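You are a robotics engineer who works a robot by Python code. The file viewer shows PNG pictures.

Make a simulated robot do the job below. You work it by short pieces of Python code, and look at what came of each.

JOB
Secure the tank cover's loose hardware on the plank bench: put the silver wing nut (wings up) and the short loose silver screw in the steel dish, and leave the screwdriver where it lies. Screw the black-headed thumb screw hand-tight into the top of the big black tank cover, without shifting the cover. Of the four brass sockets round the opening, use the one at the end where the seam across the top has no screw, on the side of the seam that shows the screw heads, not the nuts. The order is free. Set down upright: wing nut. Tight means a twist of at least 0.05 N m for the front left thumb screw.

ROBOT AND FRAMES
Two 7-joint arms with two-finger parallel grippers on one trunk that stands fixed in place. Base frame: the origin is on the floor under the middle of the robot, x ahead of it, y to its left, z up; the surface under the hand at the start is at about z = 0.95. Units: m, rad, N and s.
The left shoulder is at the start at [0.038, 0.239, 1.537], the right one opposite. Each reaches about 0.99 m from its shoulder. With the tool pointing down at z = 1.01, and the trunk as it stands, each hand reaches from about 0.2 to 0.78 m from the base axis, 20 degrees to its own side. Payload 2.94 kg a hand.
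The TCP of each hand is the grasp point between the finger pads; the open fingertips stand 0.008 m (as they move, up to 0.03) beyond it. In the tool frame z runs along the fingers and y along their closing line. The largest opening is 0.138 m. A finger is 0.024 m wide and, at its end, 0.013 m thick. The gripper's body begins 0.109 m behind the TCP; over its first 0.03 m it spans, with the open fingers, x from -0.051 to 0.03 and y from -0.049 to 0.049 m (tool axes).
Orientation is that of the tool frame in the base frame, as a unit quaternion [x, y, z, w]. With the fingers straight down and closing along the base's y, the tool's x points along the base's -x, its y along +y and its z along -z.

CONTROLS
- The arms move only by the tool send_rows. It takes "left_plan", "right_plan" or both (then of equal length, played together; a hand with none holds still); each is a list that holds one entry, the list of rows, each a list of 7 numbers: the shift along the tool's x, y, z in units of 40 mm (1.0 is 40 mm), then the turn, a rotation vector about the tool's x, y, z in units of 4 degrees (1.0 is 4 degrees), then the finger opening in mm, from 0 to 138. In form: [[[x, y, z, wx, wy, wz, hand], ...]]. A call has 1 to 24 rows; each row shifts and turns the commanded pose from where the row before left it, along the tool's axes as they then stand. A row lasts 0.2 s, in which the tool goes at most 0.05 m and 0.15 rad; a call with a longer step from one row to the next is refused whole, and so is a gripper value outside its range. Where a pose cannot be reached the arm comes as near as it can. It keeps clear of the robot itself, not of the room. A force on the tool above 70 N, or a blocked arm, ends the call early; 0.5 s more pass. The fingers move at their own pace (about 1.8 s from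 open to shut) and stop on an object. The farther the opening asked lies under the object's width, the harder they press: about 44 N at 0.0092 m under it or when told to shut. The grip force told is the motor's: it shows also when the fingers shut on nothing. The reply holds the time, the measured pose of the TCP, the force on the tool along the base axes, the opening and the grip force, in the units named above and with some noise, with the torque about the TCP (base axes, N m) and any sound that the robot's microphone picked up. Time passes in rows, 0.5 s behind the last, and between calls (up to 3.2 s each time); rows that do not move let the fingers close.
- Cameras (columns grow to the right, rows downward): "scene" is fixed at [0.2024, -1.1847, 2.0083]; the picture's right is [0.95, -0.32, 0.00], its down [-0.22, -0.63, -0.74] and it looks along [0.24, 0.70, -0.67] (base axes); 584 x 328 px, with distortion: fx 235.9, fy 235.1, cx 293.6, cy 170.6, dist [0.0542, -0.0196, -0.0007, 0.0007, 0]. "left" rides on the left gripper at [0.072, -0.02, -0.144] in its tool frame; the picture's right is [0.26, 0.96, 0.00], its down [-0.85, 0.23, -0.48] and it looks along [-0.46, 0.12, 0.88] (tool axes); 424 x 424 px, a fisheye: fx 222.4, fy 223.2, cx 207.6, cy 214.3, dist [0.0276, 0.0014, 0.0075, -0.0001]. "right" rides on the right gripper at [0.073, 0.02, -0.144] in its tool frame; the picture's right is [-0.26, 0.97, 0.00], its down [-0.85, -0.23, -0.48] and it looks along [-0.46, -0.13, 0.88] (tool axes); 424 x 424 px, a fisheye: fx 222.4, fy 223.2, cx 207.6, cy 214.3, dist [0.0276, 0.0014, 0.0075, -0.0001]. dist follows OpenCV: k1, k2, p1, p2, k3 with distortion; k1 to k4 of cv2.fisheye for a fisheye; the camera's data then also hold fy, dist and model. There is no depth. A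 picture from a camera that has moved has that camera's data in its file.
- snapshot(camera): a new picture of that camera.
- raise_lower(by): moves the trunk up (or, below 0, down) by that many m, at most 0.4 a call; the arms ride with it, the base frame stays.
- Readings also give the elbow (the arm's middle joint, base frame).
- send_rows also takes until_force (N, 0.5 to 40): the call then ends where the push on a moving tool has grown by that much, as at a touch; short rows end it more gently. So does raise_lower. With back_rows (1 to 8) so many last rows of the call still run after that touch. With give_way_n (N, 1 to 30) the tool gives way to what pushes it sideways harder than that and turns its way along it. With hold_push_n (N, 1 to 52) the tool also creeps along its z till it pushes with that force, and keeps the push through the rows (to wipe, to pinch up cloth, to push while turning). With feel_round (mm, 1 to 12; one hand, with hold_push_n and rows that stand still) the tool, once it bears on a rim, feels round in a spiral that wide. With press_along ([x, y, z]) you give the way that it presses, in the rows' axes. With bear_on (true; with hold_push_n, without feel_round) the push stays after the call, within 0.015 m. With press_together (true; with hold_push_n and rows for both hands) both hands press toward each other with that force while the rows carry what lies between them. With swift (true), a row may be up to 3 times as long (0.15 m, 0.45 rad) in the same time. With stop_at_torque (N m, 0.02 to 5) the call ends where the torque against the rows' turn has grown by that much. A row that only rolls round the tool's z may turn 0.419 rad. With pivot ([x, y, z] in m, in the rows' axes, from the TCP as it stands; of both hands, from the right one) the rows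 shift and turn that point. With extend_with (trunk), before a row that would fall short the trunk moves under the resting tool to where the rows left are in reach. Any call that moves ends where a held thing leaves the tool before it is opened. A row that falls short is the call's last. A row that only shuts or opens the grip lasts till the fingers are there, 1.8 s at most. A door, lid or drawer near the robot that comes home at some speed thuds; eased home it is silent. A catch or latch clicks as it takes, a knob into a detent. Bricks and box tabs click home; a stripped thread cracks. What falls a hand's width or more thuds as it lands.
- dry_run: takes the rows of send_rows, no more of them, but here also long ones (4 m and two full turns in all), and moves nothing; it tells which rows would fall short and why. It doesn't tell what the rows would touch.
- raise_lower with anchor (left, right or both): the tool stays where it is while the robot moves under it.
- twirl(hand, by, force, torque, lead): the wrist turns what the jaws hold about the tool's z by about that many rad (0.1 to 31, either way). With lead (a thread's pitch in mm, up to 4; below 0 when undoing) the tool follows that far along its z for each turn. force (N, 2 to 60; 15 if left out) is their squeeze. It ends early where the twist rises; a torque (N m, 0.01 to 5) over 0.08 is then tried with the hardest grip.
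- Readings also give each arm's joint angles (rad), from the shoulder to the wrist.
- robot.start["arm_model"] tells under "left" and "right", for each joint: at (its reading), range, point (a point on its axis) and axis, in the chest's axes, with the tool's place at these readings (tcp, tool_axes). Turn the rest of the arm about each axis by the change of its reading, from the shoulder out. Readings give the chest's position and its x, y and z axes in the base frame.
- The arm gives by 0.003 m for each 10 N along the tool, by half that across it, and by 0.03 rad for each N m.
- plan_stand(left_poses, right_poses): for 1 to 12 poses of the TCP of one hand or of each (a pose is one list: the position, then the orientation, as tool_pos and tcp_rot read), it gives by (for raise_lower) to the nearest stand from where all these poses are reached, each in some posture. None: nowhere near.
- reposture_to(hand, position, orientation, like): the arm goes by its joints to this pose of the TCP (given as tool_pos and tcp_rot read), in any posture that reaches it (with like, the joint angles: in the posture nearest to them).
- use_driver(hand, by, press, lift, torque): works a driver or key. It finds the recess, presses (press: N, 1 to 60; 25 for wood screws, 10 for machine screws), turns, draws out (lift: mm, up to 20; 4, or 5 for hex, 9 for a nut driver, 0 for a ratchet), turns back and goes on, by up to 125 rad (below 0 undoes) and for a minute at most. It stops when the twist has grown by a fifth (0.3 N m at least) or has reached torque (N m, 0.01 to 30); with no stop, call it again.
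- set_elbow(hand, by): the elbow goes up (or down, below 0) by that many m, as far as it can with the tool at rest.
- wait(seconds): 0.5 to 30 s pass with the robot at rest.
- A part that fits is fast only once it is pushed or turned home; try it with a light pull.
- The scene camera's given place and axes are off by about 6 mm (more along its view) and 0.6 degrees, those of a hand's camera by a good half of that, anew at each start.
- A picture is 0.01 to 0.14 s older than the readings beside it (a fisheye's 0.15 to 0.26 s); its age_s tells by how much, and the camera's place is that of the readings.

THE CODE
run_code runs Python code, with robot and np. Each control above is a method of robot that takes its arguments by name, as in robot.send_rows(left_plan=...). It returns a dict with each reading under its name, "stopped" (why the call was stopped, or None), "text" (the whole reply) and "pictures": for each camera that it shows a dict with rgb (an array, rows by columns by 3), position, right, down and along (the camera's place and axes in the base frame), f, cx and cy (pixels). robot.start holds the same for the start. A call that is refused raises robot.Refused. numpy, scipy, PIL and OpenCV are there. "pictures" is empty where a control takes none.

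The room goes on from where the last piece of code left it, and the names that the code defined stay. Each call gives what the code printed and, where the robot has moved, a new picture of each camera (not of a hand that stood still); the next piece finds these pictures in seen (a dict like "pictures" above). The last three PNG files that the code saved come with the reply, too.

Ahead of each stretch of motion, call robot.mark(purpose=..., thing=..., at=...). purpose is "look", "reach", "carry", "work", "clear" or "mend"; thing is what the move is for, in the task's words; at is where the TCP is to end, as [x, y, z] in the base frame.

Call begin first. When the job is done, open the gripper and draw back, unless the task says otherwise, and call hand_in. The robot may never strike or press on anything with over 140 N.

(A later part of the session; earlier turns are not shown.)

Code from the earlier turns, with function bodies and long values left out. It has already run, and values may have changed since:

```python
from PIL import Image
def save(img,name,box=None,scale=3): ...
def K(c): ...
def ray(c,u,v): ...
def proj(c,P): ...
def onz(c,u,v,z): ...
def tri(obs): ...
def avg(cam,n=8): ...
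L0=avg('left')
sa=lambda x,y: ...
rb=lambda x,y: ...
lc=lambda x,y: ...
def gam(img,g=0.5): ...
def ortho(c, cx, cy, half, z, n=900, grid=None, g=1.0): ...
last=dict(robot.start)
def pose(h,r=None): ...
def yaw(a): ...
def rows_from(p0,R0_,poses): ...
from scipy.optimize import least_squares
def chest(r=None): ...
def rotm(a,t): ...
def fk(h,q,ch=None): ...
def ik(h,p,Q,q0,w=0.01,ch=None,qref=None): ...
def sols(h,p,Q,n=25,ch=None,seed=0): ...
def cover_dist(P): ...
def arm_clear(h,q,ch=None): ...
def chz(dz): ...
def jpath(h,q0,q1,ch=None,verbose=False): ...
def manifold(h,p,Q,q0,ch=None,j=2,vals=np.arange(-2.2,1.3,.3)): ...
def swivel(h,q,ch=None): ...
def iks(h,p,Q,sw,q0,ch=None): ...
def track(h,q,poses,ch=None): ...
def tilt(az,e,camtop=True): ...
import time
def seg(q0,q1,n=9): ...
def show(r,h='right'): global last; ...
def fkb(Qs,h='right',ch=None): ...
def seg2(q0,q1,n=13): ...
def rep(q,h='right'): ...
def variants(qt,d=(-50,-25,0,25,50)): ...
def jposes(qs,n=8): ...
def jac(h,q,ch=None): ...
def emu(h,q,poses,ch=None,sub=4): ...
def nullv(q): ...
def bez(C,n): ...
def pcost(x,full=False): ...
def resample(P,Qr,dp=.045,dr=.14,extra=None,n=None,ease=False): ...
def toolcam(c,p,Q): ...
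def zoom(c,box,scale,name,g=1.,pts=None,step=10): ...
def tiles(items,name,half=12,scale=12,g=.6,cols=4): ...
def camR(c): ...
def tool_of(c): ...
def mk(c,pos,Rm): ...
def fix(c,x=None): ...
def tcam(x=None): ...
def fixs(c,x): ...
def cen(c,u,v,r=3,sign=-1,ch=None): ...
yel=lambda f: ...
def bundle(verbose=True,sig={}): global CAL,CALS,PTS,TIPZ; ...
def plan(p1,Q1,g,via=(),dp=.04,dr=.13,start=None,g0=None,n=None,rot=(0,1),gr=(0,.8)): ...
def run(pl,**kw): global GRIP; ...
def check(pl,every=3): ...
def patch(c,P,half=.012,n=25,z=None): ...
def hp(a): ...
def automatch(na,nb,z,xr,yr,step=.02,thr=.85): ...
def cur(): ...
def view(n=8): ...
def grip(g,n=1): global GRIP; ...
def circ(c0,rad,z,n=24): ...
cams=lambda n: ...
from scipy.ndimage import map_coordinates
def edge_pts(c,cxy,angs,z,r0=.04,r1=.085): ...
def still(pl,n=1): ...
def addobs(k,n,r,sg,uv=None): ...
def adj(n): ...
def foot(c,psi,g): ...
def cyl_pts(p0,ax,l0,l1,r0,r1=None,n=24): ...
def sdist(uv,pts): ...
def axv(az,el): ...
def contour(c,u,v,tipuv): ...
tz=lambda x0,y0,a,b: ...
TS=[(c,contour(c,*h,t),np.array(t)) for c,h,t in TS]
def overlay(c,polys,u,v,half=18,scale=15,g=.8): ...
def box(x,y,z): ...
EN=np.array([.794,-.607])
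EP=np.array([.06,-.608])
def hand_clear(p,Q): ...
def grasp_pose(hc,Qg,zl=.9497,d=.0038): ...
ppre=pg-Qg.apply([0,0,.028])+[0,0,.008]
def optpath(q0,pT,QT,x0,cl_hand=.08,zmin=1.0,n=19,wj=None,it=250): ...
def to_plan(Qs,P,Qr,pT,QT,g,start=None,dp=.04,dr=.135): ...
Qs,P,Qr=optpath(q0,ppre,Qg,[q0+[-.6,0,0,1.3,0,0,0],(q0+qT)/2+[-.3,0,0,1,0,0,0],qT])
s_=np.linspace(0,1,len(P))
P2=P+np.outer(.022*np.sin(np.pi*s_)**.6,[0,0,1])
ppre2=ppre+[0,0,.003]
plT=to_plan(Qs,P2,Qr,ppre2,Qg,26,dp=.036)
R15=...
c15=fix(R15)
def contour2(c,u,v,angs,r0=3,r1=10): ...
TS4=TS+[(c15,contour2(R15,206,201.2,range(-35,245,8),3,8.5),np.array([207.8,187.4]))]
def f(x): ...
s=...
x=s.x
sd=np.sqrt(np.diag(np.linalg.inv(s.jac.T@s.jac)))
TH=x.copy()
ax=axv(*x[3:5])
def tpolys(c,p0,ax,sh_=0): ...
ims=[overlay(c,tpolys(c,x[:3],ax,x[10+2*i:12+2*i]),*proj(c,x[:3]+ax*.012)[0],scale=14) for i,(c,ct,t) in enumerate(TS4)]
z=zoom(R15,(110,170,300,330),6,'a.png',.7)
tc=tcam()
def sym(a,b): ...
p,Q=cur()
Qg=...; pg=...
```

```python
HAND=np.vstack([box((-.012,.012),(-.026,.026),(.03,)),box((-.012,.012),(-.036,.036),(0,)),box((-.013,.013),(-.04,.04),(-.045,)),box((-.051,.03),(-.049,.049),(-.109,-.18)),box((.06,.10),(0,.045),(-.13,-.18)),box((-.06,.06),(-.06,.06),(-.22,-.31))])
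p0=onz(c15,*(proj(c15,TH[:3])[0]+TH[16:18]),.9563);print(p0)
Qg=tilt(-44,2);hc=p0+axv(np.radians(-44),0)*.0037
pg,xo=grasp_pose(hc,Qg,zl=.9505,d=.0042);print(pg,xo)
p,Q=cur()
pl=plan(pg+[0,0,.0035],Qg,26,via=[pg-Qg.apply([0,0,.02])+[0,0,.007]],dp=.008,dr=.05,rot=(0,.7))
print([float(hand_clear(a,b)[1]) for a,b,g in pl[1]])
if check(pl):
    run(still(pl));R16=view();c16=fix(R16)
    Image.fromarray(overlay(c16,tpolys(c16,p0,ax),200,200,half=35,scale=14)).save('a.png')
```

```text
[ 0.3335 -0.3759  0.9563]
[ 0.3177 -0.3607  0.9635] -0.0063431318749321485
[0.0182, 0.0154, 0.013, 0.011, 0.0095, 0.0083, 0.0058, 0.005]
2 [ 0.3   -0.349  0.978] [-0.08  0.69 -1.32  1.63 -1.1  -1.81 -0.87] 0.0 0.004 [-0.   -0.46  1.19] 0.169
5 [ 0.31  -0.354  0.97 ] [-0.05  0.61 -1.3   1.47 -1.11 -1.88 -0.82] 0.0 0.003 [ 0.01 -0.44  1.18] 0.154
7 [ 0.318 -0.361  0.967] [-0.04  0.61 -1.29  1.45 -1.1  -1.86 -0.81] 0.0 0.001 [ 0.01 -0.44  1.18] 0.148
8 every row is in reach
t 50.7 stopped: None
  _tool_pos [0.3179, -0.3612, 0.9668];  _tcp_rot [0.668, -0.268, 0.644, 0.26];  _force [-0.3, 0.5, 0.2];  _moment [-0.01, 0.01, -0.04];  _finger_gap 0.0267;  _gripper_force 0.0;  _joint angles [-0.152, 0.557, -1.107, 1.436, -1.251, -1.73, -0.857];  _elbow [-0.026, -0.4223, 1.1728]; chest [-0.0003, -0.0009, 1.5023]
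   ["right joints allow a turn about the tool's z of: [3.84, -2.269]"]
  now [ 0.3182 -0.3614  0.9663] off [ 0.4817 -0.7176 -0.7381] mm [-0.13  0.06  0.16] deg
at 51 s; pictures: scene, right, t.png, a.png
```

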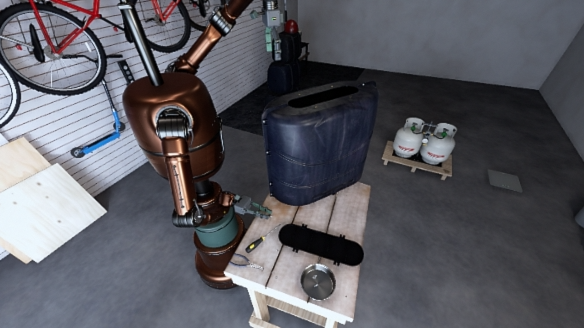

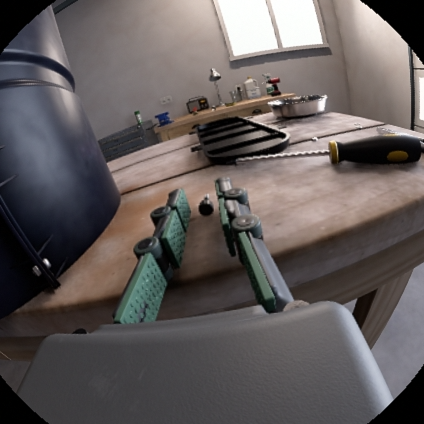

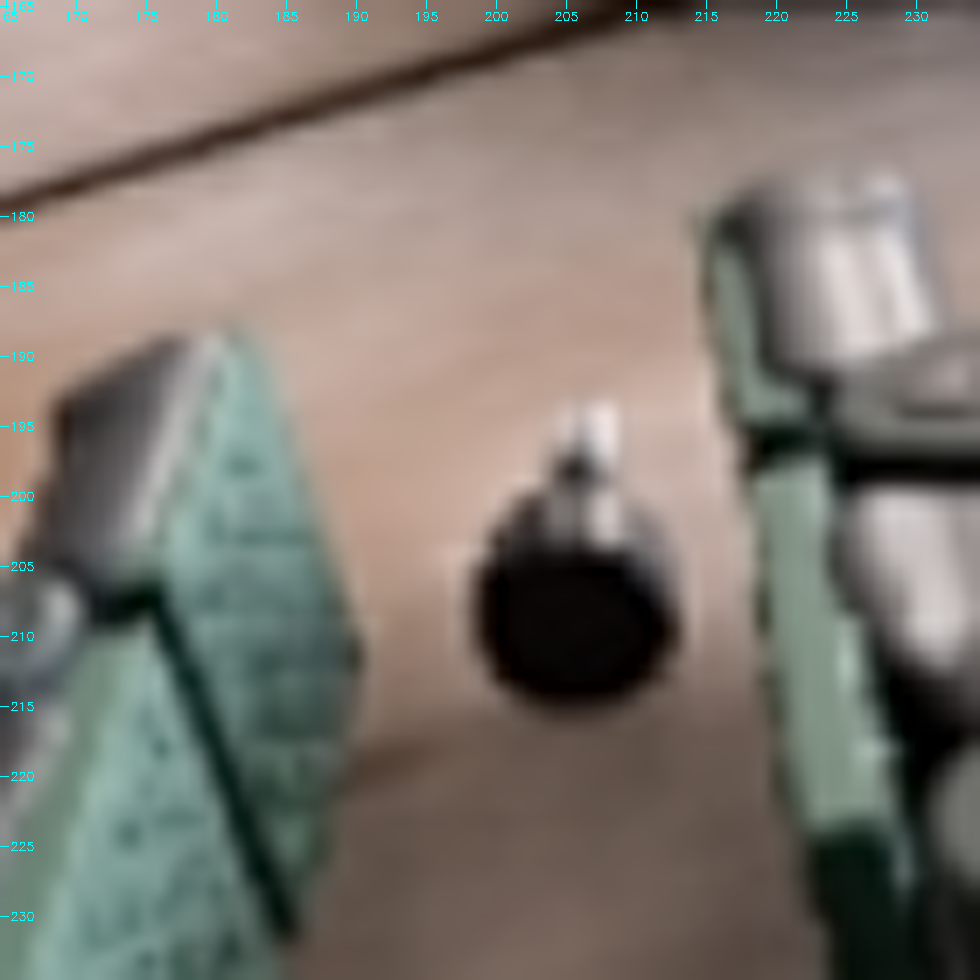

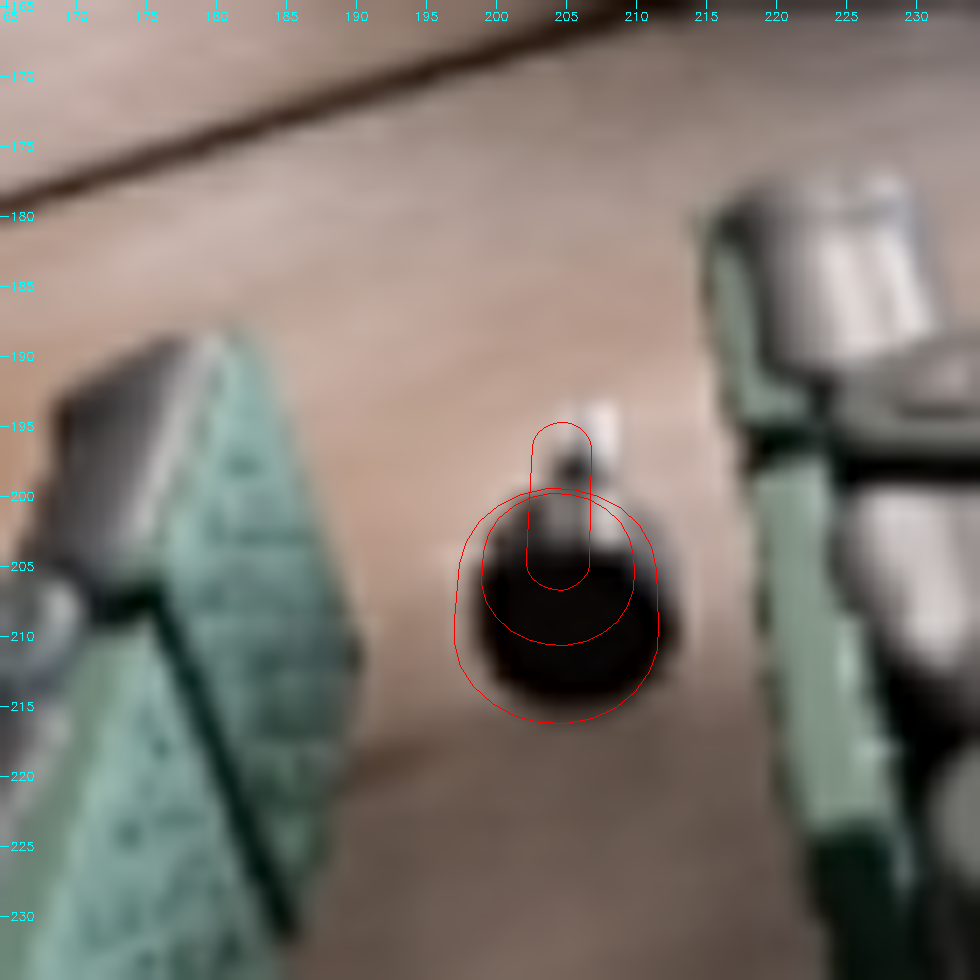

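```python
def fit_head(img,u,v,fixx=None,fixz=None,axt=(0,0,1.),angs=range(-15,215,8),r1=10.5):
    ct=contour2(img,u,v,angs,3.5,r1);tc=tcam();axt=np.array(axt)/np.linalg.norm(axt)
    mkp=(lambda x:np.array([fixx,x[0],x[1]])) if fixx is not None else (lambda x:np.array([x[1],x[0],fixz]))
    s=least_squares(lambda x:np.r_[sdist(proj(tc,cyl_pts(mkp(x),axt,0,TH[5],x[2],n=48)),ct)/.3,(x[2]-.006)/.0002],[0,.022 if fixx is not None else 0,.006],x_scale=.001,loss='soft_l1')
    return mkp(s.x),s.x[2],s.cost
p,Q=cur();pt=Q.inv().apply(p0-p);axt=Q.inv().apply(axv(np.radians(-44),0));print(pt,axt)
h=fit_head(R16,205.7,208.5,fixx=pt[0],axt=axt);print(h)
d=Q.apply([0,h[0][1],h[0][2]-.0215]);d[2]=0;print(d)
zs=np.arange(p[2]-.001,.9585,-.0008)
ps=[(np.r_[(p+d*min(1,(i+1)/2))[:2],zz],Qg,26) for i,zz in enumerate(zs)]
run(((p,Q),ps),until_force=2.5)
R17=view();p,Q=cur();axt=Q.inv().apply(axv(np.radians(-44),0))
h=fit_head(R17,203.5,205.5,fixx=-.0063,axt=axt);print(h,axt)
tcv=lambda c:{**tcam(),'f32':c['f32'],'rgb':c['rgb']}
Image.fromarray(overlay(tcv(R17),tpolys(tcam(),h[0],axt),200,200,half=35,scale=14)).save('a.png')
```

```text
[-0.0093 -0.0001  0.0213] [0.0341 0.0029 0.9994]
(array([-0.0093,  0.0011,  0.0218]), np.float64(0.006165980238675363), np.float64(2.908514595295536))
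[-0.0005 -0.001   0.    ]
t 52.7 stopped: stopped in row 8 (right hand): the force on the tool changed by as much as was asked; the commanded pose now lies on the row's line, as far along as the tool got
  _tool_pos [0.3192, -0.3605, 0.9634];  _tcp_rot [0.668, -0.268, 0.644, 0.259];  _force [-0.3, 1.3, 0.9];  _moment [-0.01, -0.05, -0.01];  _finger_gap 0.0267;  _gripper_force 0.0;  _joint angles [-0.15, 0.553, -1.107, 1.426, -1.251, -1.728, -0.848];  _elbow [-0.0258, -0.4185, 1.1698]; chest [-0.0005, -0.0008, 1.5023]
   ["right joints allow a turn about the tool's z of: [3.84, -2.269]", "stopped in row 8 (right hand): the force on the tool changed by as much as was asked; the commanded pose now lies on the row's line, as far along as the tool got"]
  now [ 0.3189 -0.3606  0.9634] off [1.1796 1.8109 4.4983] mm [-0.03  0.05  0.23] deg
(array([-0.0063,  0.0004,  0.021 ]), np.float64(0.006092554829673691), np.float64(3.447270393244514)) [0.0352 0.0041 0.9994]
at 53 s; pictures: scene, right, t.png, a.png
```

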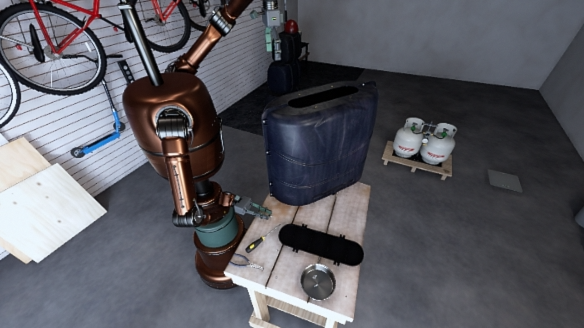

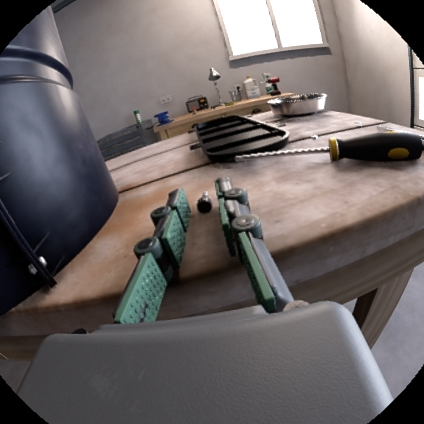

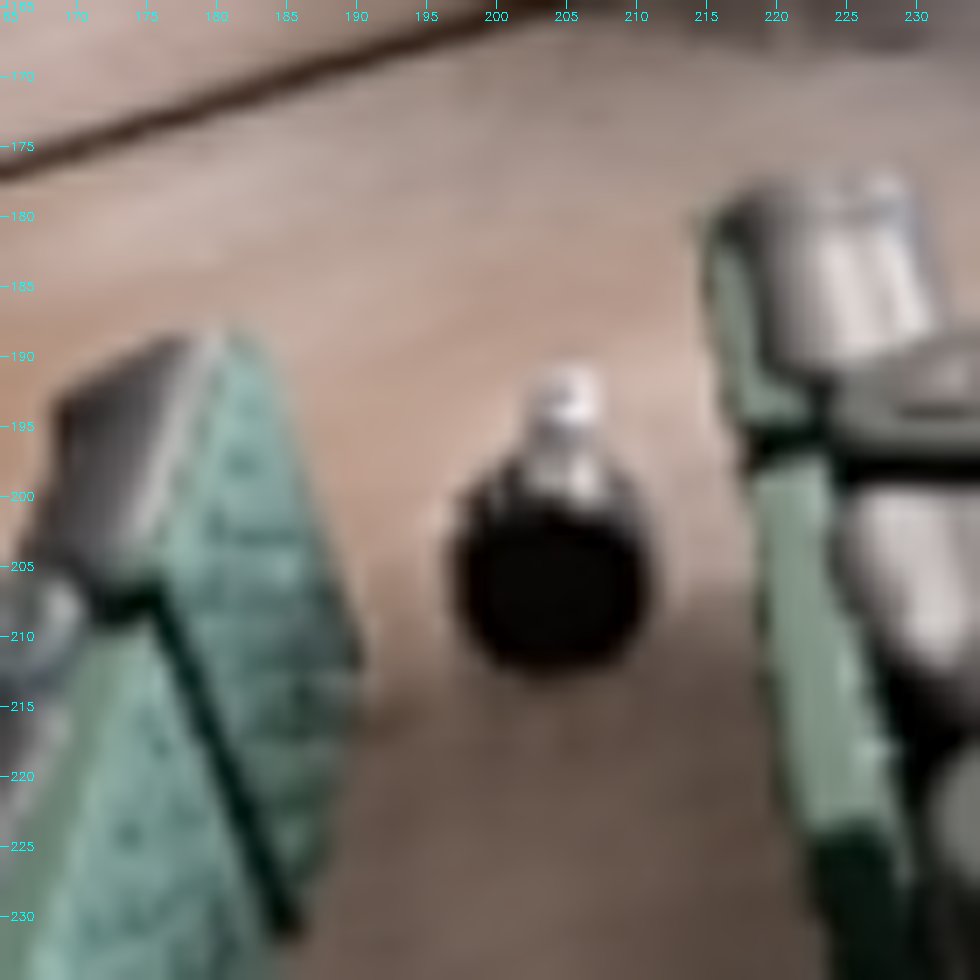

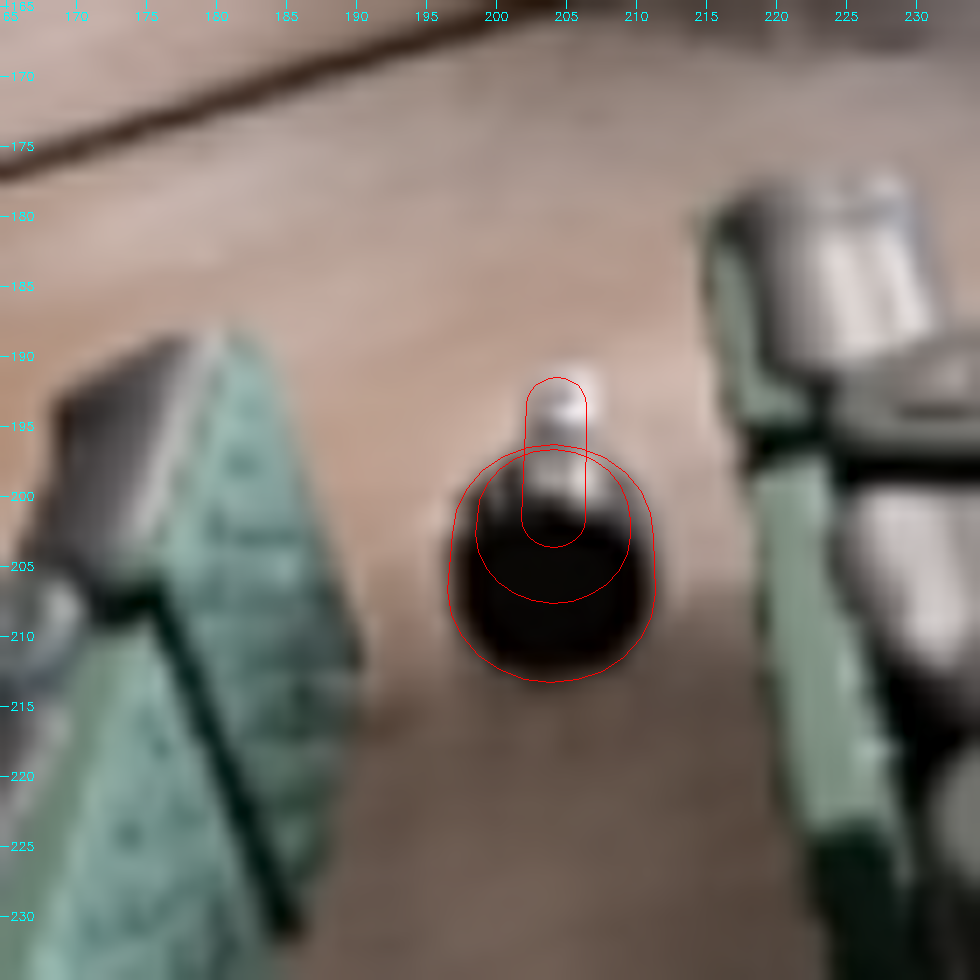

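```python
r=robot.send_rows(right_plan=[[[.0003/.04,0,0,0,0,0,3],[0,0,0,0,0,0,3],[0,0,0,0,0,0,3]]]);GRIP=3;show(r)
R18=view();Image.fromarray(overlay(tcv(R18),tpolys(tcam(),h[0]*[1,0,1],axt*[1,0,1]),200,200,half=30,scale=16,g=.6)).save('a.png')
```

```text
t 54.1 stopped: None
  _tool_pos [0.3196, -0.3606, 0.9634];  _tcp_rot [0.668, -0.267, 0.645, 0.258];  _force [1.1, 0.1, 1.4];  _moment [-0.03, -0.04, 0.0];  _finger_gap 0.0116;  _gripper_force 29.9;  _joint angles [-0.15, 0.553, -1.107, 1.424, -1.251, -1.726, -0.846];  _elbow [-0.0244, -0.4214, 1.1672]; chest [-0.0003, -0.0007, 1.5023]
   ["right joints allow a turn about the tool's z of: [3.84, -2.269]"]
at 54 s; pictures: scene, right, t.png, a.png
```

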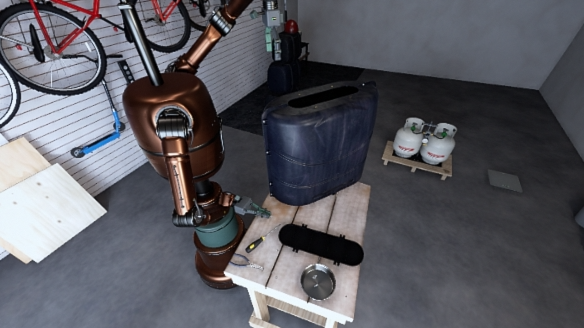

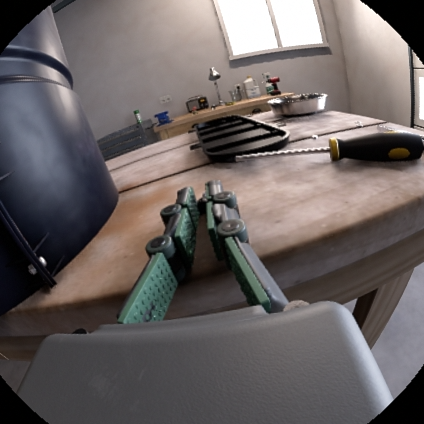

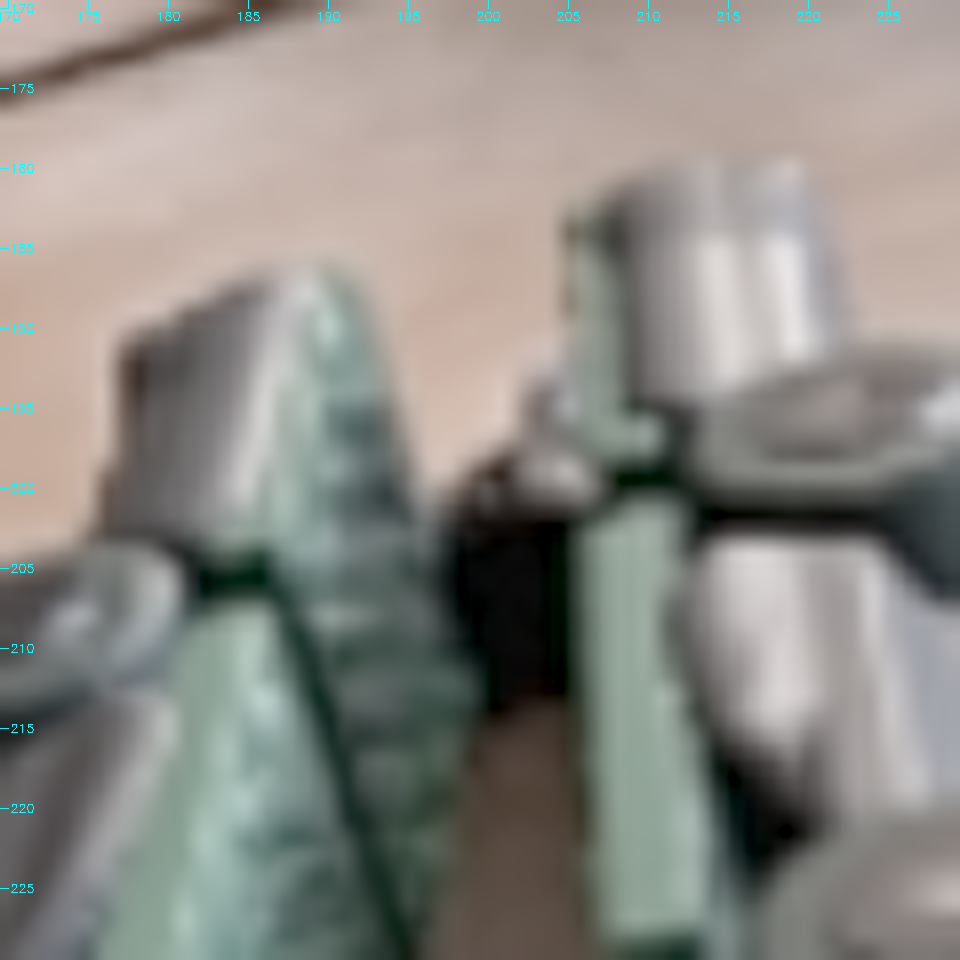

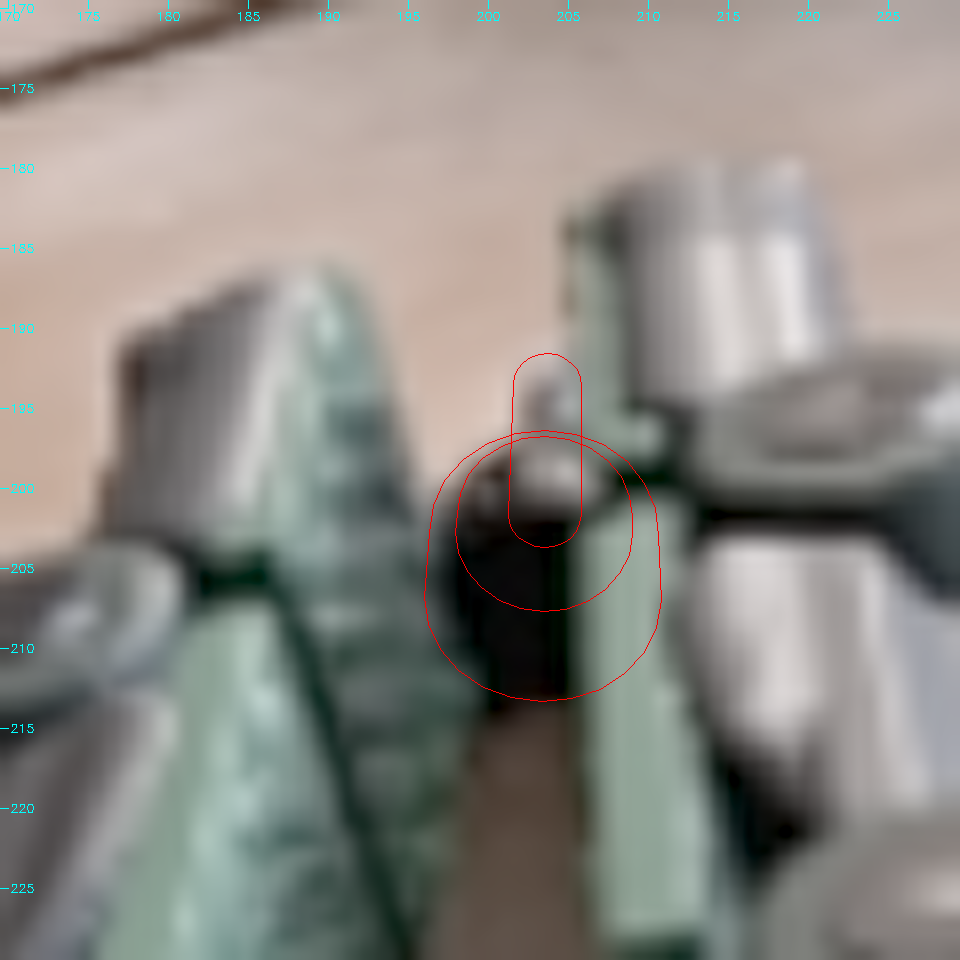

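```python
SOCK=np.array([.624,-.271,1.5065]);TIP=np.array([-.0061,0,.0472])
q0=np.array(last['right_joint angles']);p,Q=cur()
QS=yaw(170);pS=SOCK+[0,0,.028]-QS.apply(TIP)
qT=iks('right',pS,QS,45,np.array([2.2,1,-1.9,1.3,2.2,-1.7,-2.3]));print(qT)
t0=time.time()
Qs,P,Qr=optpath(q0,pS,QS,[q0+[0,.6,0,1,.5,.2,0],np.array([.8,1.9,-1.5,2.5,1.2,-1.,-1.6]),qT+[0,.4,0,.5,0,0,0],qT],cl_hand=.07,zmin=1.03,n=25,it=400)
plS=to_plan(Qs,P,Qr,pS,QS,0,dp=.045);check(plS,2)
print([tuple(map(float,hand_clear(a,b))) for a,b,g in plS[1]],time.time()-t0)
print([(a+b.apply(TIP)).round(3) for a,b,g in plS[1]][-8:])
```

```text
[ 2.2971  0.9071 -2.0444  1.1499  2.3764 -1.6511 -2.4655]
[5.694 2.888 8.438 0.459 0.029 0.245 0.217]
1 [ 0.329 -0.405  1.   ] [-0.14  0.71 -1.12  1.46 -1.32 -1.71 -0.9 ] 0.0 0.003 [-0.02 -0.47  1.2 ] 0.162
3 [ 0.34  -0.453  1.054] [-0.13  0.91 -1.13  1.52 -1.41 -1.69 -0.98] 0.0 0.003 [-0.01 -0.53  1.25] 0.188
5 [ 0.35  -0.488  1.112] [-0.12  1.12 -1.15  1.58 -1.5  -1.66 -1.06] 0.0 0.001 [-0.   -0.57  1.31] 0.214
7 [ 0.36  -0.513  1.172] [-0.1   1.32 -1.15  1.63 -1.58 -1.63 -1.14] 0.0 0.001 [ 0.01 -0.6   1.38] 0.238
9 [ 0.37  -0.529  1.233] [-0.09  1.52 -1.14  1.69 -1.64 -1.59 -1.24] 0.0 0.002 [ 0.02 -0.62  1.45] 0.256
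11 [ 0.384 -0.54   1.297] [-0.07  1.71 -1.12  1.74 -1.68 -1.56 -1.35] 0.0 0.004 [ 0.03 -0.62  1.53] 0.266
13 [ 0.404 -0.549  1.367] [-0.04  1.9  -1.08  1.78 -1.67 -1.52 -1.47] 0.0 0.004 [ 0.03 -0.61  1.59] 0.268
15 [ 0.43  -0.563  1.448] [ 0.01  2.05 -1.04  1.8  -1.6  -1.5  -1.6 ] 0.0 0.003 [ 0.04 -0.59  1.65] 0.266
17 [ 0.454 -0.587  1.53 ] [ 0.07  2.15 -1.01  1.79 -1.46 -1.49 -1.72] 0.0 0.002 [ 0.03 -0.58  1.69] 0.268
19 [ 0.467 -0.619  1.612] [ 0.14  2.21 -0.99  1.76 -1.3  -1.49 -1.81] 0.0 0.002 [ 0.03 -0.56  1.71] 0.281
21 [ 0.464 -0.659  1.691] [ 0.2   2.24 -0.98  1.71 -1.12 -1.49 -1.89] 0.0 0.002 [ 0.02 -0.56  1.72] 0.315
23 [ 0.443 -0.705  1.765] [ 0.27  2.26 -0.97  1.66 -0.93 -1.49 -1.95] 0.0 0.002 [ 0.01 -0.55  1.72] 0.344
25 [ 0.406 -0.754  1.828] [ 0.34  2.27 -0.96  1.59 -0.74 -1.49 -2.  ] 0.0 0.002 [ 0.   -0.55  1.72] 0.352
27 [ 0.354 -0.806  1.878] [ 0.42  2.27 -0.96  1.52 -0.54 -1.49 -2.05] 0.0 0.002 [-0.   -0.55  1.72] 0.35
29 [ 0.289 -0.857  1.91 ] [ 0.5   2.27 -0.97  1.44 -0.34 -1.49 -2.1 ] 0.0 0.001 [-0.01 -0.55  1.72] 0.349
31 [ 0.217 -0.905  1.923] [ 0.58  2.26 -0.98  1.36 -0.13 -1.5  -2.14] 0.0 0.001 [-0.02 -0.56  1.71] 0.347
33 [ 0.144 -0.947  1.914] [ 0.67  2.25 -1.    1.28  0.07 -1.5  -2.18] 0.0 0.001 [-0.02 -0.56  1.71] 0.346
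35 [ 0.077 -0.98   1.886] [ 0.76  2.24 -1.02  1.19  0.27 -1.51 -2.22] 0.0 0.001 [-0.03 -0.56  1.7 ] 0.344
37 [ 0.022 -1.005  1.843] [ 0.85  2.23 -1.05  1.1   0.47 -1.51 -2.25] 0.0 0.002 [-0.03 -0.57  1.69] 0.343
39 [-0.02  -1.021  1.789] [ 0.94  2.22 -1.08  1.01  0.66 -1.53 -2.28] 0.0 0.002 [-0.04 -0.57  1.69] 0.342
41 [-0.043 -1.03   1.729] [ 1.04  2.21 -1.11  0.93  0.86 -1.54 -2.31] 0.0 0.002 [-0.04 -0.57  1.68] 0.34
43 [-0.047 -1.031  1.668] [ 1.15  2.19 -1.15  0.84  1.05 -1.56 -2.34] 0.0 0.002 [-0.04 -0.58  1.67] 0.339
45 [-0.029 -1.025  1.612] [ 1.25  2.17 -1.19  0.76  1.24 -1.59 -2.37] 0.0 0.002 [-0.04 -0.58  1.66] 0.338
47 [ 0.012 -1.014  1.566] [ 1.36  2.14 -1.23  0.68  1.43 -1.61 -2.39] 0.0 0.003 [-0.03 -0.59  1.65] 0.338
49 [ 0.08  -0.995  1.536] [ 1.43  2.11 -1.27  0.65  1.65 -1.63 -2.38] 0.0 0.003 [-0.02 -0.59  1.65] 0.337
51 [ 0.164 -0.967  1.529] [ 1.38  2.07 -1.23  0.66  1.88 -1.64 -2.37] 0.003 0.003 [-0.   -0.59  1.65] 0.338
53 [ 0.245 -0.932  1.538] [ 1.5   1.97 -1.2   0.62  1.88 -1.71 -2.38] 0.002 0.002 [ 0.04 -0.6   1.64] 0.337
55 [ 0.322 -0.889  1.553] [ 1.58  1.86 -1.16  0.61  1.87 -1.76 -2.38] 0.0 0.001 [ 0.07 -0.6   1.65] 0.337
57 [ 0.392 -0.838  1.571] [ 1.63  1.77 -1.13  0.66  1.87 -1.8  -2.36] 0.0 0.002 [ 0.11 -0.59  1.65] 0.337
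59 [ 0.455 -0.778  1.587] [ 1.68  1.68 -1.11  0.72  1.87 -1.84 -2.34] 0.0 0.001 [ 0.14 -0.58  1.66] 0.334
61 [ 0.511 -0.71   1.601] [ 1.72  1.57 -1.1   0.78  1.86 -1.87 -2.32] 0.0 0.001 [ 0.17 -0.57  1.66] 0.324
63 [ 0.557 -0.635  1.611] [ 1.75  1.47 -1.1   0.85  1.86 -1.9  -2.3 ] 0.0 0.001 [ 0.21 -0.55  1.67] 0.307
65 [ 0.593 -0.554  1.614] [ 1.78  1.36 -1.11  0.93  1.86 -1.93 -2.28] 0.0 0.001 [ 0.24 -0.52  1.67] 0.279
67 [ 0.618 -0.468  1.612] [ 1.81  1.24 -1.12  1.01  1.86 -1.96 -2.26] 0.0 0.001 [ 0.27 -0.49  1.68] 0.227
69 [ 0.631 -0.381  1.603] [ 1.83  1.12 -1.14  1.1   1.87 -1.98 -2.24] 0.0 0.001 [ 0.3  -0.46  1.68] 0.193
71 [ 0.632 -0.294  1.587] [ 1.86  1.   -1.19  1.19  1.88 -1.99 -2.23] 0.0 0.001 [ 0.33 -0.42  1.69] 0.177
72 [ 0.63  -0.272  1.582] [ 1.87  0.97 -1.2   1.22  1.88 -1.99 -2.23] 0.0 0.001 [ 0.33 -0.41  1.69] 0.172
73 every row is in reach
[(0.075, 0.0113), (0.087, 0.0131), (0.1, 0.0008), (0.113, 0.0191), (0.124, 0.0211), (0.135, 0.0231), (0.143, 0.0388), (0.149, 0.0457), (0.154, 0.0608), (0.157, 0.0934), (0.16, 0.1298), (0.162, 0.1697), (0.164, 0.2126), (0.167, 0.2478), (0.171, 0.2782), (0.172, 0.3084), (0.177, 0.3364), (0.19, 0.3627), (0.192, 0.388), (0.191, 0.4129), (0.195, 0.438), (0.209, 0.4635), (0.226, 0.4896), (0.244, 0.5166), (0.268, 0.5445), (0.275, 0.5732), (0.283, 0.6027), (0.297, 0.6238), (0.317, 0.6415), (0.342, 0.6594), (0.371, 0.6776), (0.403, 0.6959), (0.437, 0.7139), (0.468, 0.7318), (0.487, 0.7494), (0.504, 0.7667), (0.519, 0.7833), (0.535, 0.7993), (0.552, 0.8065), (0.569, 0.7977), (0.586, 0.7799), (0.604, 0.7477), (0.621, 0.7159), (0.638, 0.6853), (0.654, 0.6565), (0.668, 0.6302), (0.681, 0.606), (0.689, 0.5824), (0.687, 0.5633), (0.678, 0.5498), (0.656, 0.543), (0.633, 0.5419), (0.609, 0.5449), (0.584, 0.55), (0.554, 0.5568), (0.519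, 0.5647), (0.484, 0.5732), (0.449, 0.582), (0.413, 0.5906), (0.377, 0.5988), (0.341, 0.6064), (0.305, 0.6132), (0.268, 0.6189), (0.231, 0.6234), (0.195, 0.6267), (0.159, 0.6286), (0.124, 0.6288), (0.091, 0.6276), (0.066, 0.6248), (0.053, 0.6204), (0.044, 0.6145), (0.036, 0.6069), (0.032, 0.6027)] 4.949877023696899
[array([ 0.599, -0.538,  1.57 ]), array([ 0.611, -0.497,  1.569]), array([ 0.62 , -0.456,  1.566]), array([ 0.626, -0.414,  1.562]), array([ 0.629, -0.373,  1.556]), array([ 0.629, -0.332,  1.549]), array([ 0.626, -0.291,  1.539]), array([ 0.624, -0.271,  1.534])]
at 54 s; pictures: scene
```

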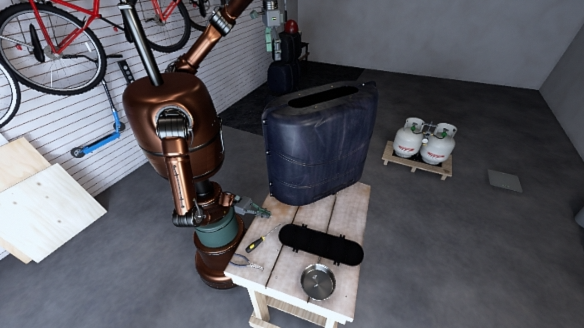

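```python
def evalp(pl):
    em=emu('right',last['right_joint angles'],pl[1],sub=2);Qs=np.array([e[0] for e in em]);hc_=np.array([hand_clear(a,b) for a,b,g in pl[1]])
    return len(pl[1]),Qs.min(0).round(2),Qs.max(0).round(2),round(max(e[1] for e in em),3),hc_[:-5,0].min(),hc_[:,1].min(),min(arm_clear('right',q) for q in Qs).round(3)
for v1,v2,v3,rt in [([.33,-.40,1.10],[.50,-.75,1.05],[.48,-.55,1.85],(.02,.5)),([.33,-.39,1.10],[.52,-.85,1.0],[.48,-.52,1.85],(.02,.45)),([.33,-.39,1.10],[.52,-.85,1.0],[.48,-.52,1.85],(.02,.7))]:
    plS=plan(pS,QS,0,via=[v1,v2,v3],rot=rt,dp=.04,dr=.11);print(evalp(plS))
    check(plS,2)
```

```text
(31, array([-0.33,  0.59, -1.5 ,  1.2 , -1.24, -1.98, -2.53]), array([ 2.09,  1.56,  0.02,  2.38,  2.05, -1.24, -0.89]), np.float64(0.002), np.float64(0.069), np.float64(0.0145), np.float64(0.147))
1 [ 0.325 -0.376  0.992] [-0.19  0.67 -1.07  1.66 -1.17 -1.65 -0.99] 0.001 0.017 [-0.04 -0.46  1.2 ] 0.148
3 [ 0.337 -0.402  1.021] [-0.23  0.83 -1.    1.94 -0.97 -1.53 -1.17] 0.001 0.019 [-0.05 -0.51  1.24] 0.148
5 [ 0.352 -0.434  1.05 ] [-0.27  1.01 -0.87  2.16 -0.67 -1.41 -1.35] 0.001 0.02 [-0.05 -0.55  1.29] 0.149
7 [ 0.371 -0.468  1.083] [-0.3   1.19 -0.65  2.32 -0.24 -1.31 -1.53] 0.001 0.022 [-0.04 -0.59  1.35] 0.153
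9 [ 0.391 -0.5    1.124] [-0.33  1.33 -0.33  2.38  0.3  -1.24 -1.79] 0.002 0.023 [-0.03 -0.61  1.41] 0.161
11 [ 0.411 -0.528  1.174] [-0.28  1.41 -0.04  2.32  0.87 -1.31 -2.11] 0.001 0.009 [-0.   -0.62  1.44] 0.172
13 [ 0.431 -0.548  1.231] [-0.04  1.46  0.02  2.13  1.3  -1.52 -2.36] 0.001 0.002 [ 0.04 -0.62  1.46] 0.182
15 [ 0.451 -0.559  1.297] [ 0.33  1.45 -0.09  1.9   1.55 -1.81 -2.52] 0.001 0.005 [ 0.11 -0.61  1.47] 0.19
17 [ 0.472 -0.559  1.373] [ 0.57  1.45 -0.15  1.8   1.6  -1.97 -2.52] 0.0 0.001 [ 0.14 -0.61  1.49] 0.184
19 [ 0.491 -0.545  1.447] [ 0.98  1.55 -0.5   1.69  1.74 -1.97 -2.52] 0.001 0.002 [ 0.16 -0.6   1.57] 0.172
21 [ 0.511 -0.519  1.519] [ 1.51  1.55 -1.    1.58  1.86 -1.97 -2.51] 0.001 0.002 [ 0.19 -0.57  1.63] 0.176
23 [ 0.533 -0.478  1.581] [ 1.92  1.44 -1.39  1.43  1.97 -1.97 -2.5 ] 0.0 0.005 [ 0.21 -0.53  1.69] 0.196
25 [ 0.56  -0.419  1.624] [ 2.07  1.28 -1.5   1.29  2.03 -1.98 -2.46] 0.0 0.004 [ 0.24 -0.49  1.73] 0.217
27 [ 0.592 -0.348  1.628] [ 2.08  1.13 -1.49  1.21  2.05 -1.96 -2.38] 0.0 0.002 [ 0.28 -0.44  1.74] 0.218
29 [ 0.623 -0.286  1.594] [ 2.04  1.01 -1.5   1.2   2.05 -1.88 -2.31] 0.0 0.0 [ 0.31 -0.41  1.73] 0.184
30 [ 0.63  -0.272  1.582] [ 2.03  0.99 -1.5   1.2   2.05 -1.85 -2.29] 0.0 0.0 [ 0.32 -0.4   1.73] 0.172
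31 every row is in reach
(33, array([-0.31,  0.59, -1.48,  1.2 , -1.24, -1.99, -2.61]), array([ 2.07,  1.54, -0.12,  2.32,  2.04, -1.14, -0.89]), np.float64(0.002), np.float64(0.064), np.float64(0.014), np.float64(0.147))
1 [ 0.325 -0.374  0.99 ] [-0.19  0.66 -1.08  1.65 -1.17 -1.65 -0.99] 0.001 0.017 [-0.04 -0.46  1.19] 0.148
3 [ 0.335 -0.4    1.013] [-0.23  0.82 -1.01  1.91 -0.98 -1.52 -1.16] 0.001 0.018 [-0.05 -0.5   1.23] 0.148
5 [ 0.35  -0.432  1.035] [-0.26  0.99 -0.88  2.12 -0.69 -1.4  -1.32] 0.001 0.019 [-0.05 -0.55  1.28] 0.15
7 [ 0.367 -0.468  1.061] [-0.29  1.17 -0.7   2.27 -0.29 -1.27 -1.5 ] 0.001 0.02 [-0.04 -0.58  1.34] 0.156
9 [ 0.386 -0.503  1.091] [-0.31  1.33 -0.45  2.32  0.21 -1.17 -1.72] 0.001 0.021 [-0.02 -0.61  1.4 ] 0.167
11 [ 0.405 -0.535  1.128] [-0.28  1.46 -0.21  2.26  0.77 -1.15 -2.03] 0.002 0.016 [ 0.   -0.62  1.45] 0.182
13 [ 0.424 -0.561  1.172] [-0.1   1.5  -0.12  2.1   1.23 -1.32 -2.36] 0.002 0.005 [ 0.04 -0.62  1.47] 0.196
15 [ 0.443 -0.579  1.225] [ 0.21  1.47 -0.18  1.88  1.49 -1.62 -2.58] 0.001 0.007 [ 0.09 -0.62  1.47] 0.211
17 [ 0.465 -0.587  1.3  ] [ 0.4   1.48 -0.18  1.79  1.55 -1.78 -2.61] 0.0 0.001 [ 0.11 -0.61  1.49] 0.213
19 [ 0.484 -0.58   1.375] [ 0.63  1.46 -0.22  1.71  1.58 -1.95 -2.6 ] 0.0 0.001 [ 0.15 -0.6   1.5 ] 0.202
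21 [ 0.502 -0.559  1.448] [ 1.01  1.52 -0.53  1.63  1.71 -1.98 -2.57] 0.001 0.003 [ 0.17 -0.59  1.56] 0.183
23 [ 0.519 -0.525  1.517] [ 1.5   1.53 -0.99  1.54  1.84 -1.98 -2.54] 0.001 0.001 [ 0.19 -0.57  1.63] 0.179
25 [ 0.538 -0.479  1.577] [ 1.88  1.43 -1.34  1.42  1.94 -1.98 -2.5 ] 0.0 0.003 [ 0.22 -0.53  1.69] 0.192
27 [ 0.562 -0.418  1.619] [ 2.05  1.29 -1.47  1.3   2.02 -1.99 -2.45] 0.0 0.003 [ 0.24 -0.49  1.72] 0.212
29 [ 0.591 -0.347  1.628] [ 2.07  1.13 -1.47  1.22  2.04 -1.97 -2.37] 0.0 0.002 [ 0.28 -0.44  1.74] 0.218
31 [ 0.622 -0.285  1.594] [ 2.03  1.01 -1.47  1.2   2.04 -1.89 -2.3 ] 0.0 0.001 [ 0.31 -0.41  1.73] 0.184
32 [ 0.63  -0.272  1.582] [ 2.02  0.99 -1.48  1.2   2.04 -1.86 -2.29] 0.0 0.0 [ 0.32 -0.4   1.73] 0.172
33 every row is in reach
(28, array([-0.44,  0.59, -1.48,  1.2 , -1.24, -1.98, -2.54]), array([ 2.07,  1.75,  0.18,  2.31,  2.05, -1.07, -0.9 ]), np.float64(0.002), np.float64(0.064), np.float64(0.0157), np.float64(0.147))
1 [ 0.328 -0.382  0.998] [-0.19  0.69 -1.07  1.68 -1.17 -1.65 -1.  ] 0.001 0.021 [-0.04 -0.46  1.2 ] 0.147
3 [ 0.349 -0.43   1.034] [-0.23  0.9  -0.96  1.96 -0.93 -1.49 -1.17] 0.001 0.027 [-0.04 -0.52  1.25] 0.149
5 [ 0.376 -0.486  1.075] [-0.28  1.13 -0.76  2.17 -0.56 -1.33 -1.32] 0.002 0.036 [-0.04 -0.58  1.33] 0.16
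7 [ 0.405 -0.535  1.128] [-0.35  1.38 -0.46  2.29 -0.06 -1.16 -1.5 ] 0.002 0.031 [-0.03 -0.61  1.42] 0.178
9 [ 0.431 -0.569  1.192] [-0.44  1.55 -0.07  2.29  0.54 -1.07 -1.82] 0.001 0.016 [-0.01 -0.62  1.49] 0.194
11 [ 0.455 -0.585  1.265] [-0.34  1.62  0.18  2.2   1.09 -1.21 -2.17] 0.001 0.008 [ 0.01 -0.62  1.52] 0.199
13 [ 0.475 -0.585  1.34 ] [ 0.05  1.75  0.01  2.03  1.49 -1.37 -2.37] 0.001 0.002 [ 0.05 -0.62  1.57] 0.195
15 [ 0.493 -0.57   1.414] [ 0.63  1.57 -0.22  1.83  1.58 -1.81 -2.48] 0.001 0.009 [ 0.13 -0.61  1.54] 0.186
17 [ 0.511 -0.543  1.485] [ 1.27  1.56 -0.79  1.61  1.78 -1.94 -2.54] 0.002 0.005 [ 0.18 -0.58  1.6 ] 0.177
19 [ 0.529 -0.503  1.549] [ 1.71  1.49 -1.18  1.48  1.89 -1.98 -2.52] 0.0 0.002 [ 0.21 -0.55  1.66] 0.184
21 [ 0.55  -0.45   1.601] [ 1.99  1.36 -1.43  1.36  1.99 -1.98 -2.48] 0.0 0.003 [ 0.23 -0.51  1.71] 0.202
23 [ 0.576 -0.383  1.629] [ 2.07  1.21 -1.48  1.25  2.03 -1.98 -2.41] 0.0 0.003 [ 0.26 -0.47  1.73] 0.219
25 [ 0.607 -0.314  1.615] [ 2.06  1.07 -1.47  1.21  2.05 -1.93 -2.34] 0.0 0.001 [ 0.29 -0.43  1.74] 0.205
27 [ 0.63  -0.272  1.582] [ 2.02  0.99 -1.48  1.2   2.04 -1.86 -2.29] 0.0 0.0 [ 0.32 -0.4   1.73] 0.172
28 every row is in reach
at 54 s; pictures: scene
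```

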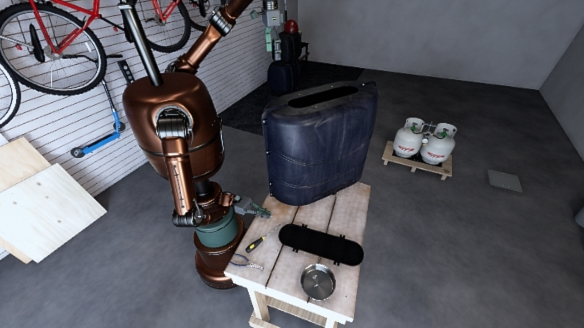

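```python
p,Q=cur();pre=[(p+[0,0,.008],Q,0)]
plS=plan(pS,QS,0,via=[[.33,-.39,1.11],[.52,-.85,1.0],[.48,-.52,1.85]],rot=(.02,.76),dp=.042,dr=.115,start=(pre[0][0],Q),g0=0)
allp=pre+plS[1];k=next(i for i,(a,b,g) in enumerate(allp) if a[2]>1.5 and a[1]>-.42);print(k,allp[k][0])
pl1=((p,Q),allp[:k+1]);print(evalp(pl1))
robot.mark(purpose='carry',thing='black-headed thumb screw',at=[.63,-.272,1.554])
if check(pl1,30):
    run(still(pl1,max(0,min(2,24-len(pl1[1])))))
    R19=view();L1=avg('left');S2=avg('scene')
    zoom(R19,(0,0,424,340),2.5,'a.png',.55,proj(fix(R19),[SOCK]),20)
```

```text
22 [ 0.5727 -0.3902  1.6279]
(23, array([-0.45,  0.56, -1.47,  1.26, -1.25, -1.99, -2.51]), array([ 2.07,  1.74,  0.24,  2.31,  2.03, -1.1 , -0.87]), np.float64(0.002), np.float64(0.069), np.float64(0.0094), np.float64(0.147))
22 [ 0.573 -0.39   1.628] [ 2.07  1.22 -1.47  1.26  2.03 -1.99 -2.42] 0.0 0.002 [ 0.26 -0.47  1.73] 0.218
23 every row is in reach
t 61.6 stopped: None
  _tool_pos [0.571, -0.3958, 1.6303];  _tcp_rot [0.996, -0.091, 0.002, -0.001];  _force [-0.4, -0.1, 0.5];  _moment [-0.01, 0.0, -0.01];  _finger_gap 0.0116;  _gripper_force 30.5;  _joint angles [2.046, 1.236, -1.431, 1.269, 2.014, -2.007, -2.416];  _elbow [0.2585, -0.4777, 1.7266]; chest [-0.0002, -0.0005, 1.5025]
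   ["right joints allow a turn about the tool's z of: [5.76, -0.524]"]
  now [ 0.5702 -0.3959  1.6304] off [-2.489  -5.7739  2.4489] mm [ 0.1  -0.24 -0.39] deg
at 62 s; pictures: scene, right, a.png
```

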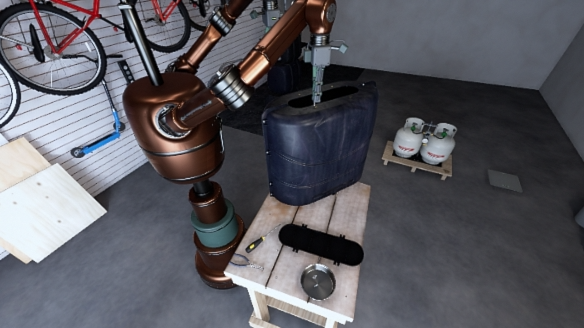

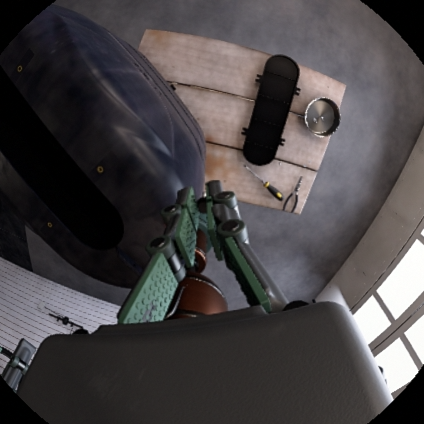

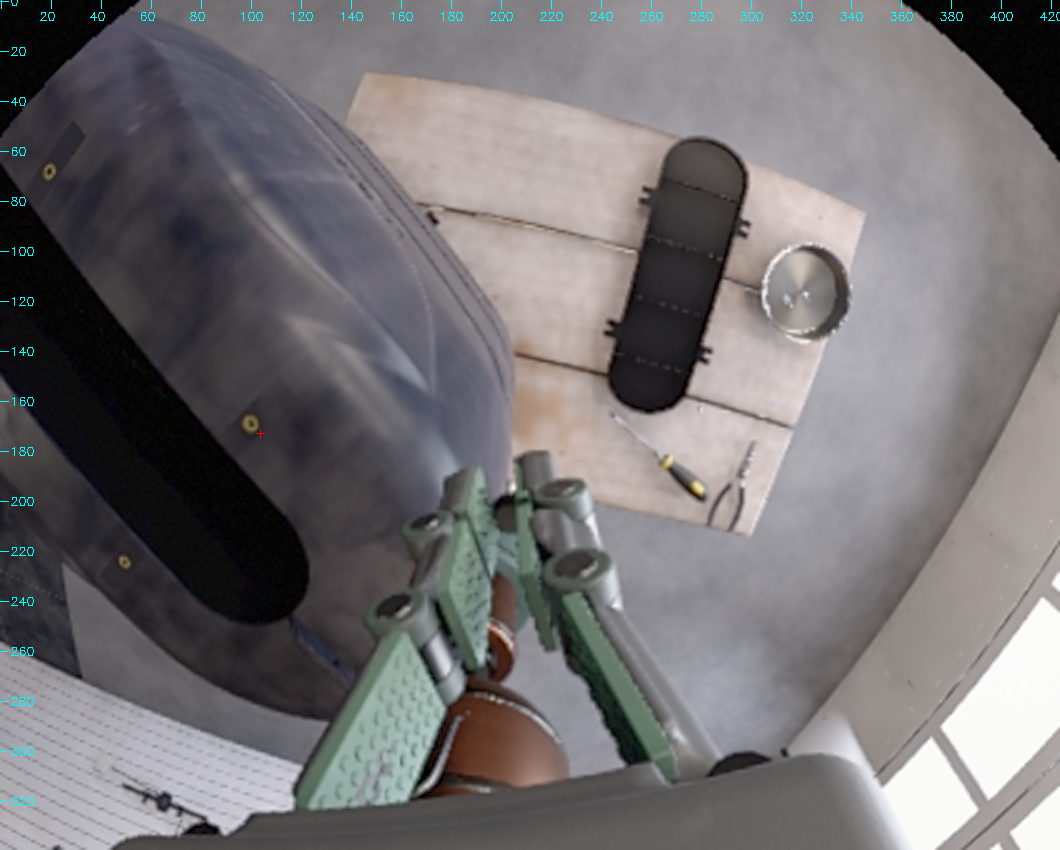

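```python
brass=lambda f:f[...,0]+f[...,1]*.3-1.3*f[...,2]
def ring(c,u,v,r=6):
    im=brass(c['f32'])
    for i in range(4):
        ui,vi=int(round(u)),int(round(v));k=int(r+3);w=im[vi-k:vi+k+1,ui-k:ui+k+1];V,U=np.mgrid[vi-k:vi+k+1,ui-k:ui+k+1]
        d=np.hypot(U-u,V-v);bg=np.median(w[(d>r)&(d<r+2)]);a=np.maximum(0,w-bg)*(d<=r);a=np.clip(a/a.max(),.2,.6)-.2;u,v=(a*U).sum()/a.sum(),(a*V).sum()/a.sum()
    return float(u),float(v)
c19=fix(R19);s19={'NR':ring(R19,100,169),'FR':ring(R19,19.5,68.5,5),'NL':ring(R19,49.5,224.5,4)}
sL0={'NR':ring(L0,53,190.5,5),'NL':ring(L0,129,196,6),'FL':ring(L0,138.4,283,4)}
print(s19,sL0,{k:ring(L1,*v,5) for k,v in sL0.items()})
for k in s19: print(k,onz(c19,*s19[k],1.5065))
for k in ['NR','NL']: print(k,tri([(c19,*s19[k]),(L0,*sL0[k])]))
p,Q=cur();uv=proj(L1,p+Q.apply(TIP))[0];print(uv)
zoom(L1,(0,40,110,150),9,'b.png',.6,[uv])
zoom(R19,(100,235,160,295),14,'c.png',.45)
Image.fromarray(overlay(tcv(R19),tpolys(tcam(),np.array([-.0066,0,.021]),np.array([.02,0,1])),200,200,half=22,scale=20,g=.6)).save('a.png')
```

```text
{'NR': (99.65278189021896, 168.98906913131145), 'FR': (19.302538137109273, 68.2091984430735), 'NL': (49.351430842016924, 224.3216405106914)} {'NR': (52.9687793868723, 190.37914671373386), 'NL': (128.73138871610266, 195.74222131049908), 'FL': (138.23574937969337, 283.04163859539585)} {'NR': (53.02682663397262, 190.43972618734855), 'NL': (129.0279463241788, 195.83023037124707), 'FL': (138.50831350408657, 283.45562436263134)}
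NR [ 0.6317 -0.2687  1.5065]
FR [ 0.8267 -0.2337  1.5065]
NL [ 0.6049 -0.1196  1.5065]
NR (array([ 0.6295, -0.2709,  1.5078]), [0.0025530579091947786, 0.0025530579091945717])
NL (array([ 0.6036, -0.1229,  1.5082]), [0.0017543843351571972, 0.001754384335156934])
[-29.1233 158.263 ]
at 62 s; pictures: c.png, t.png, a.png
```

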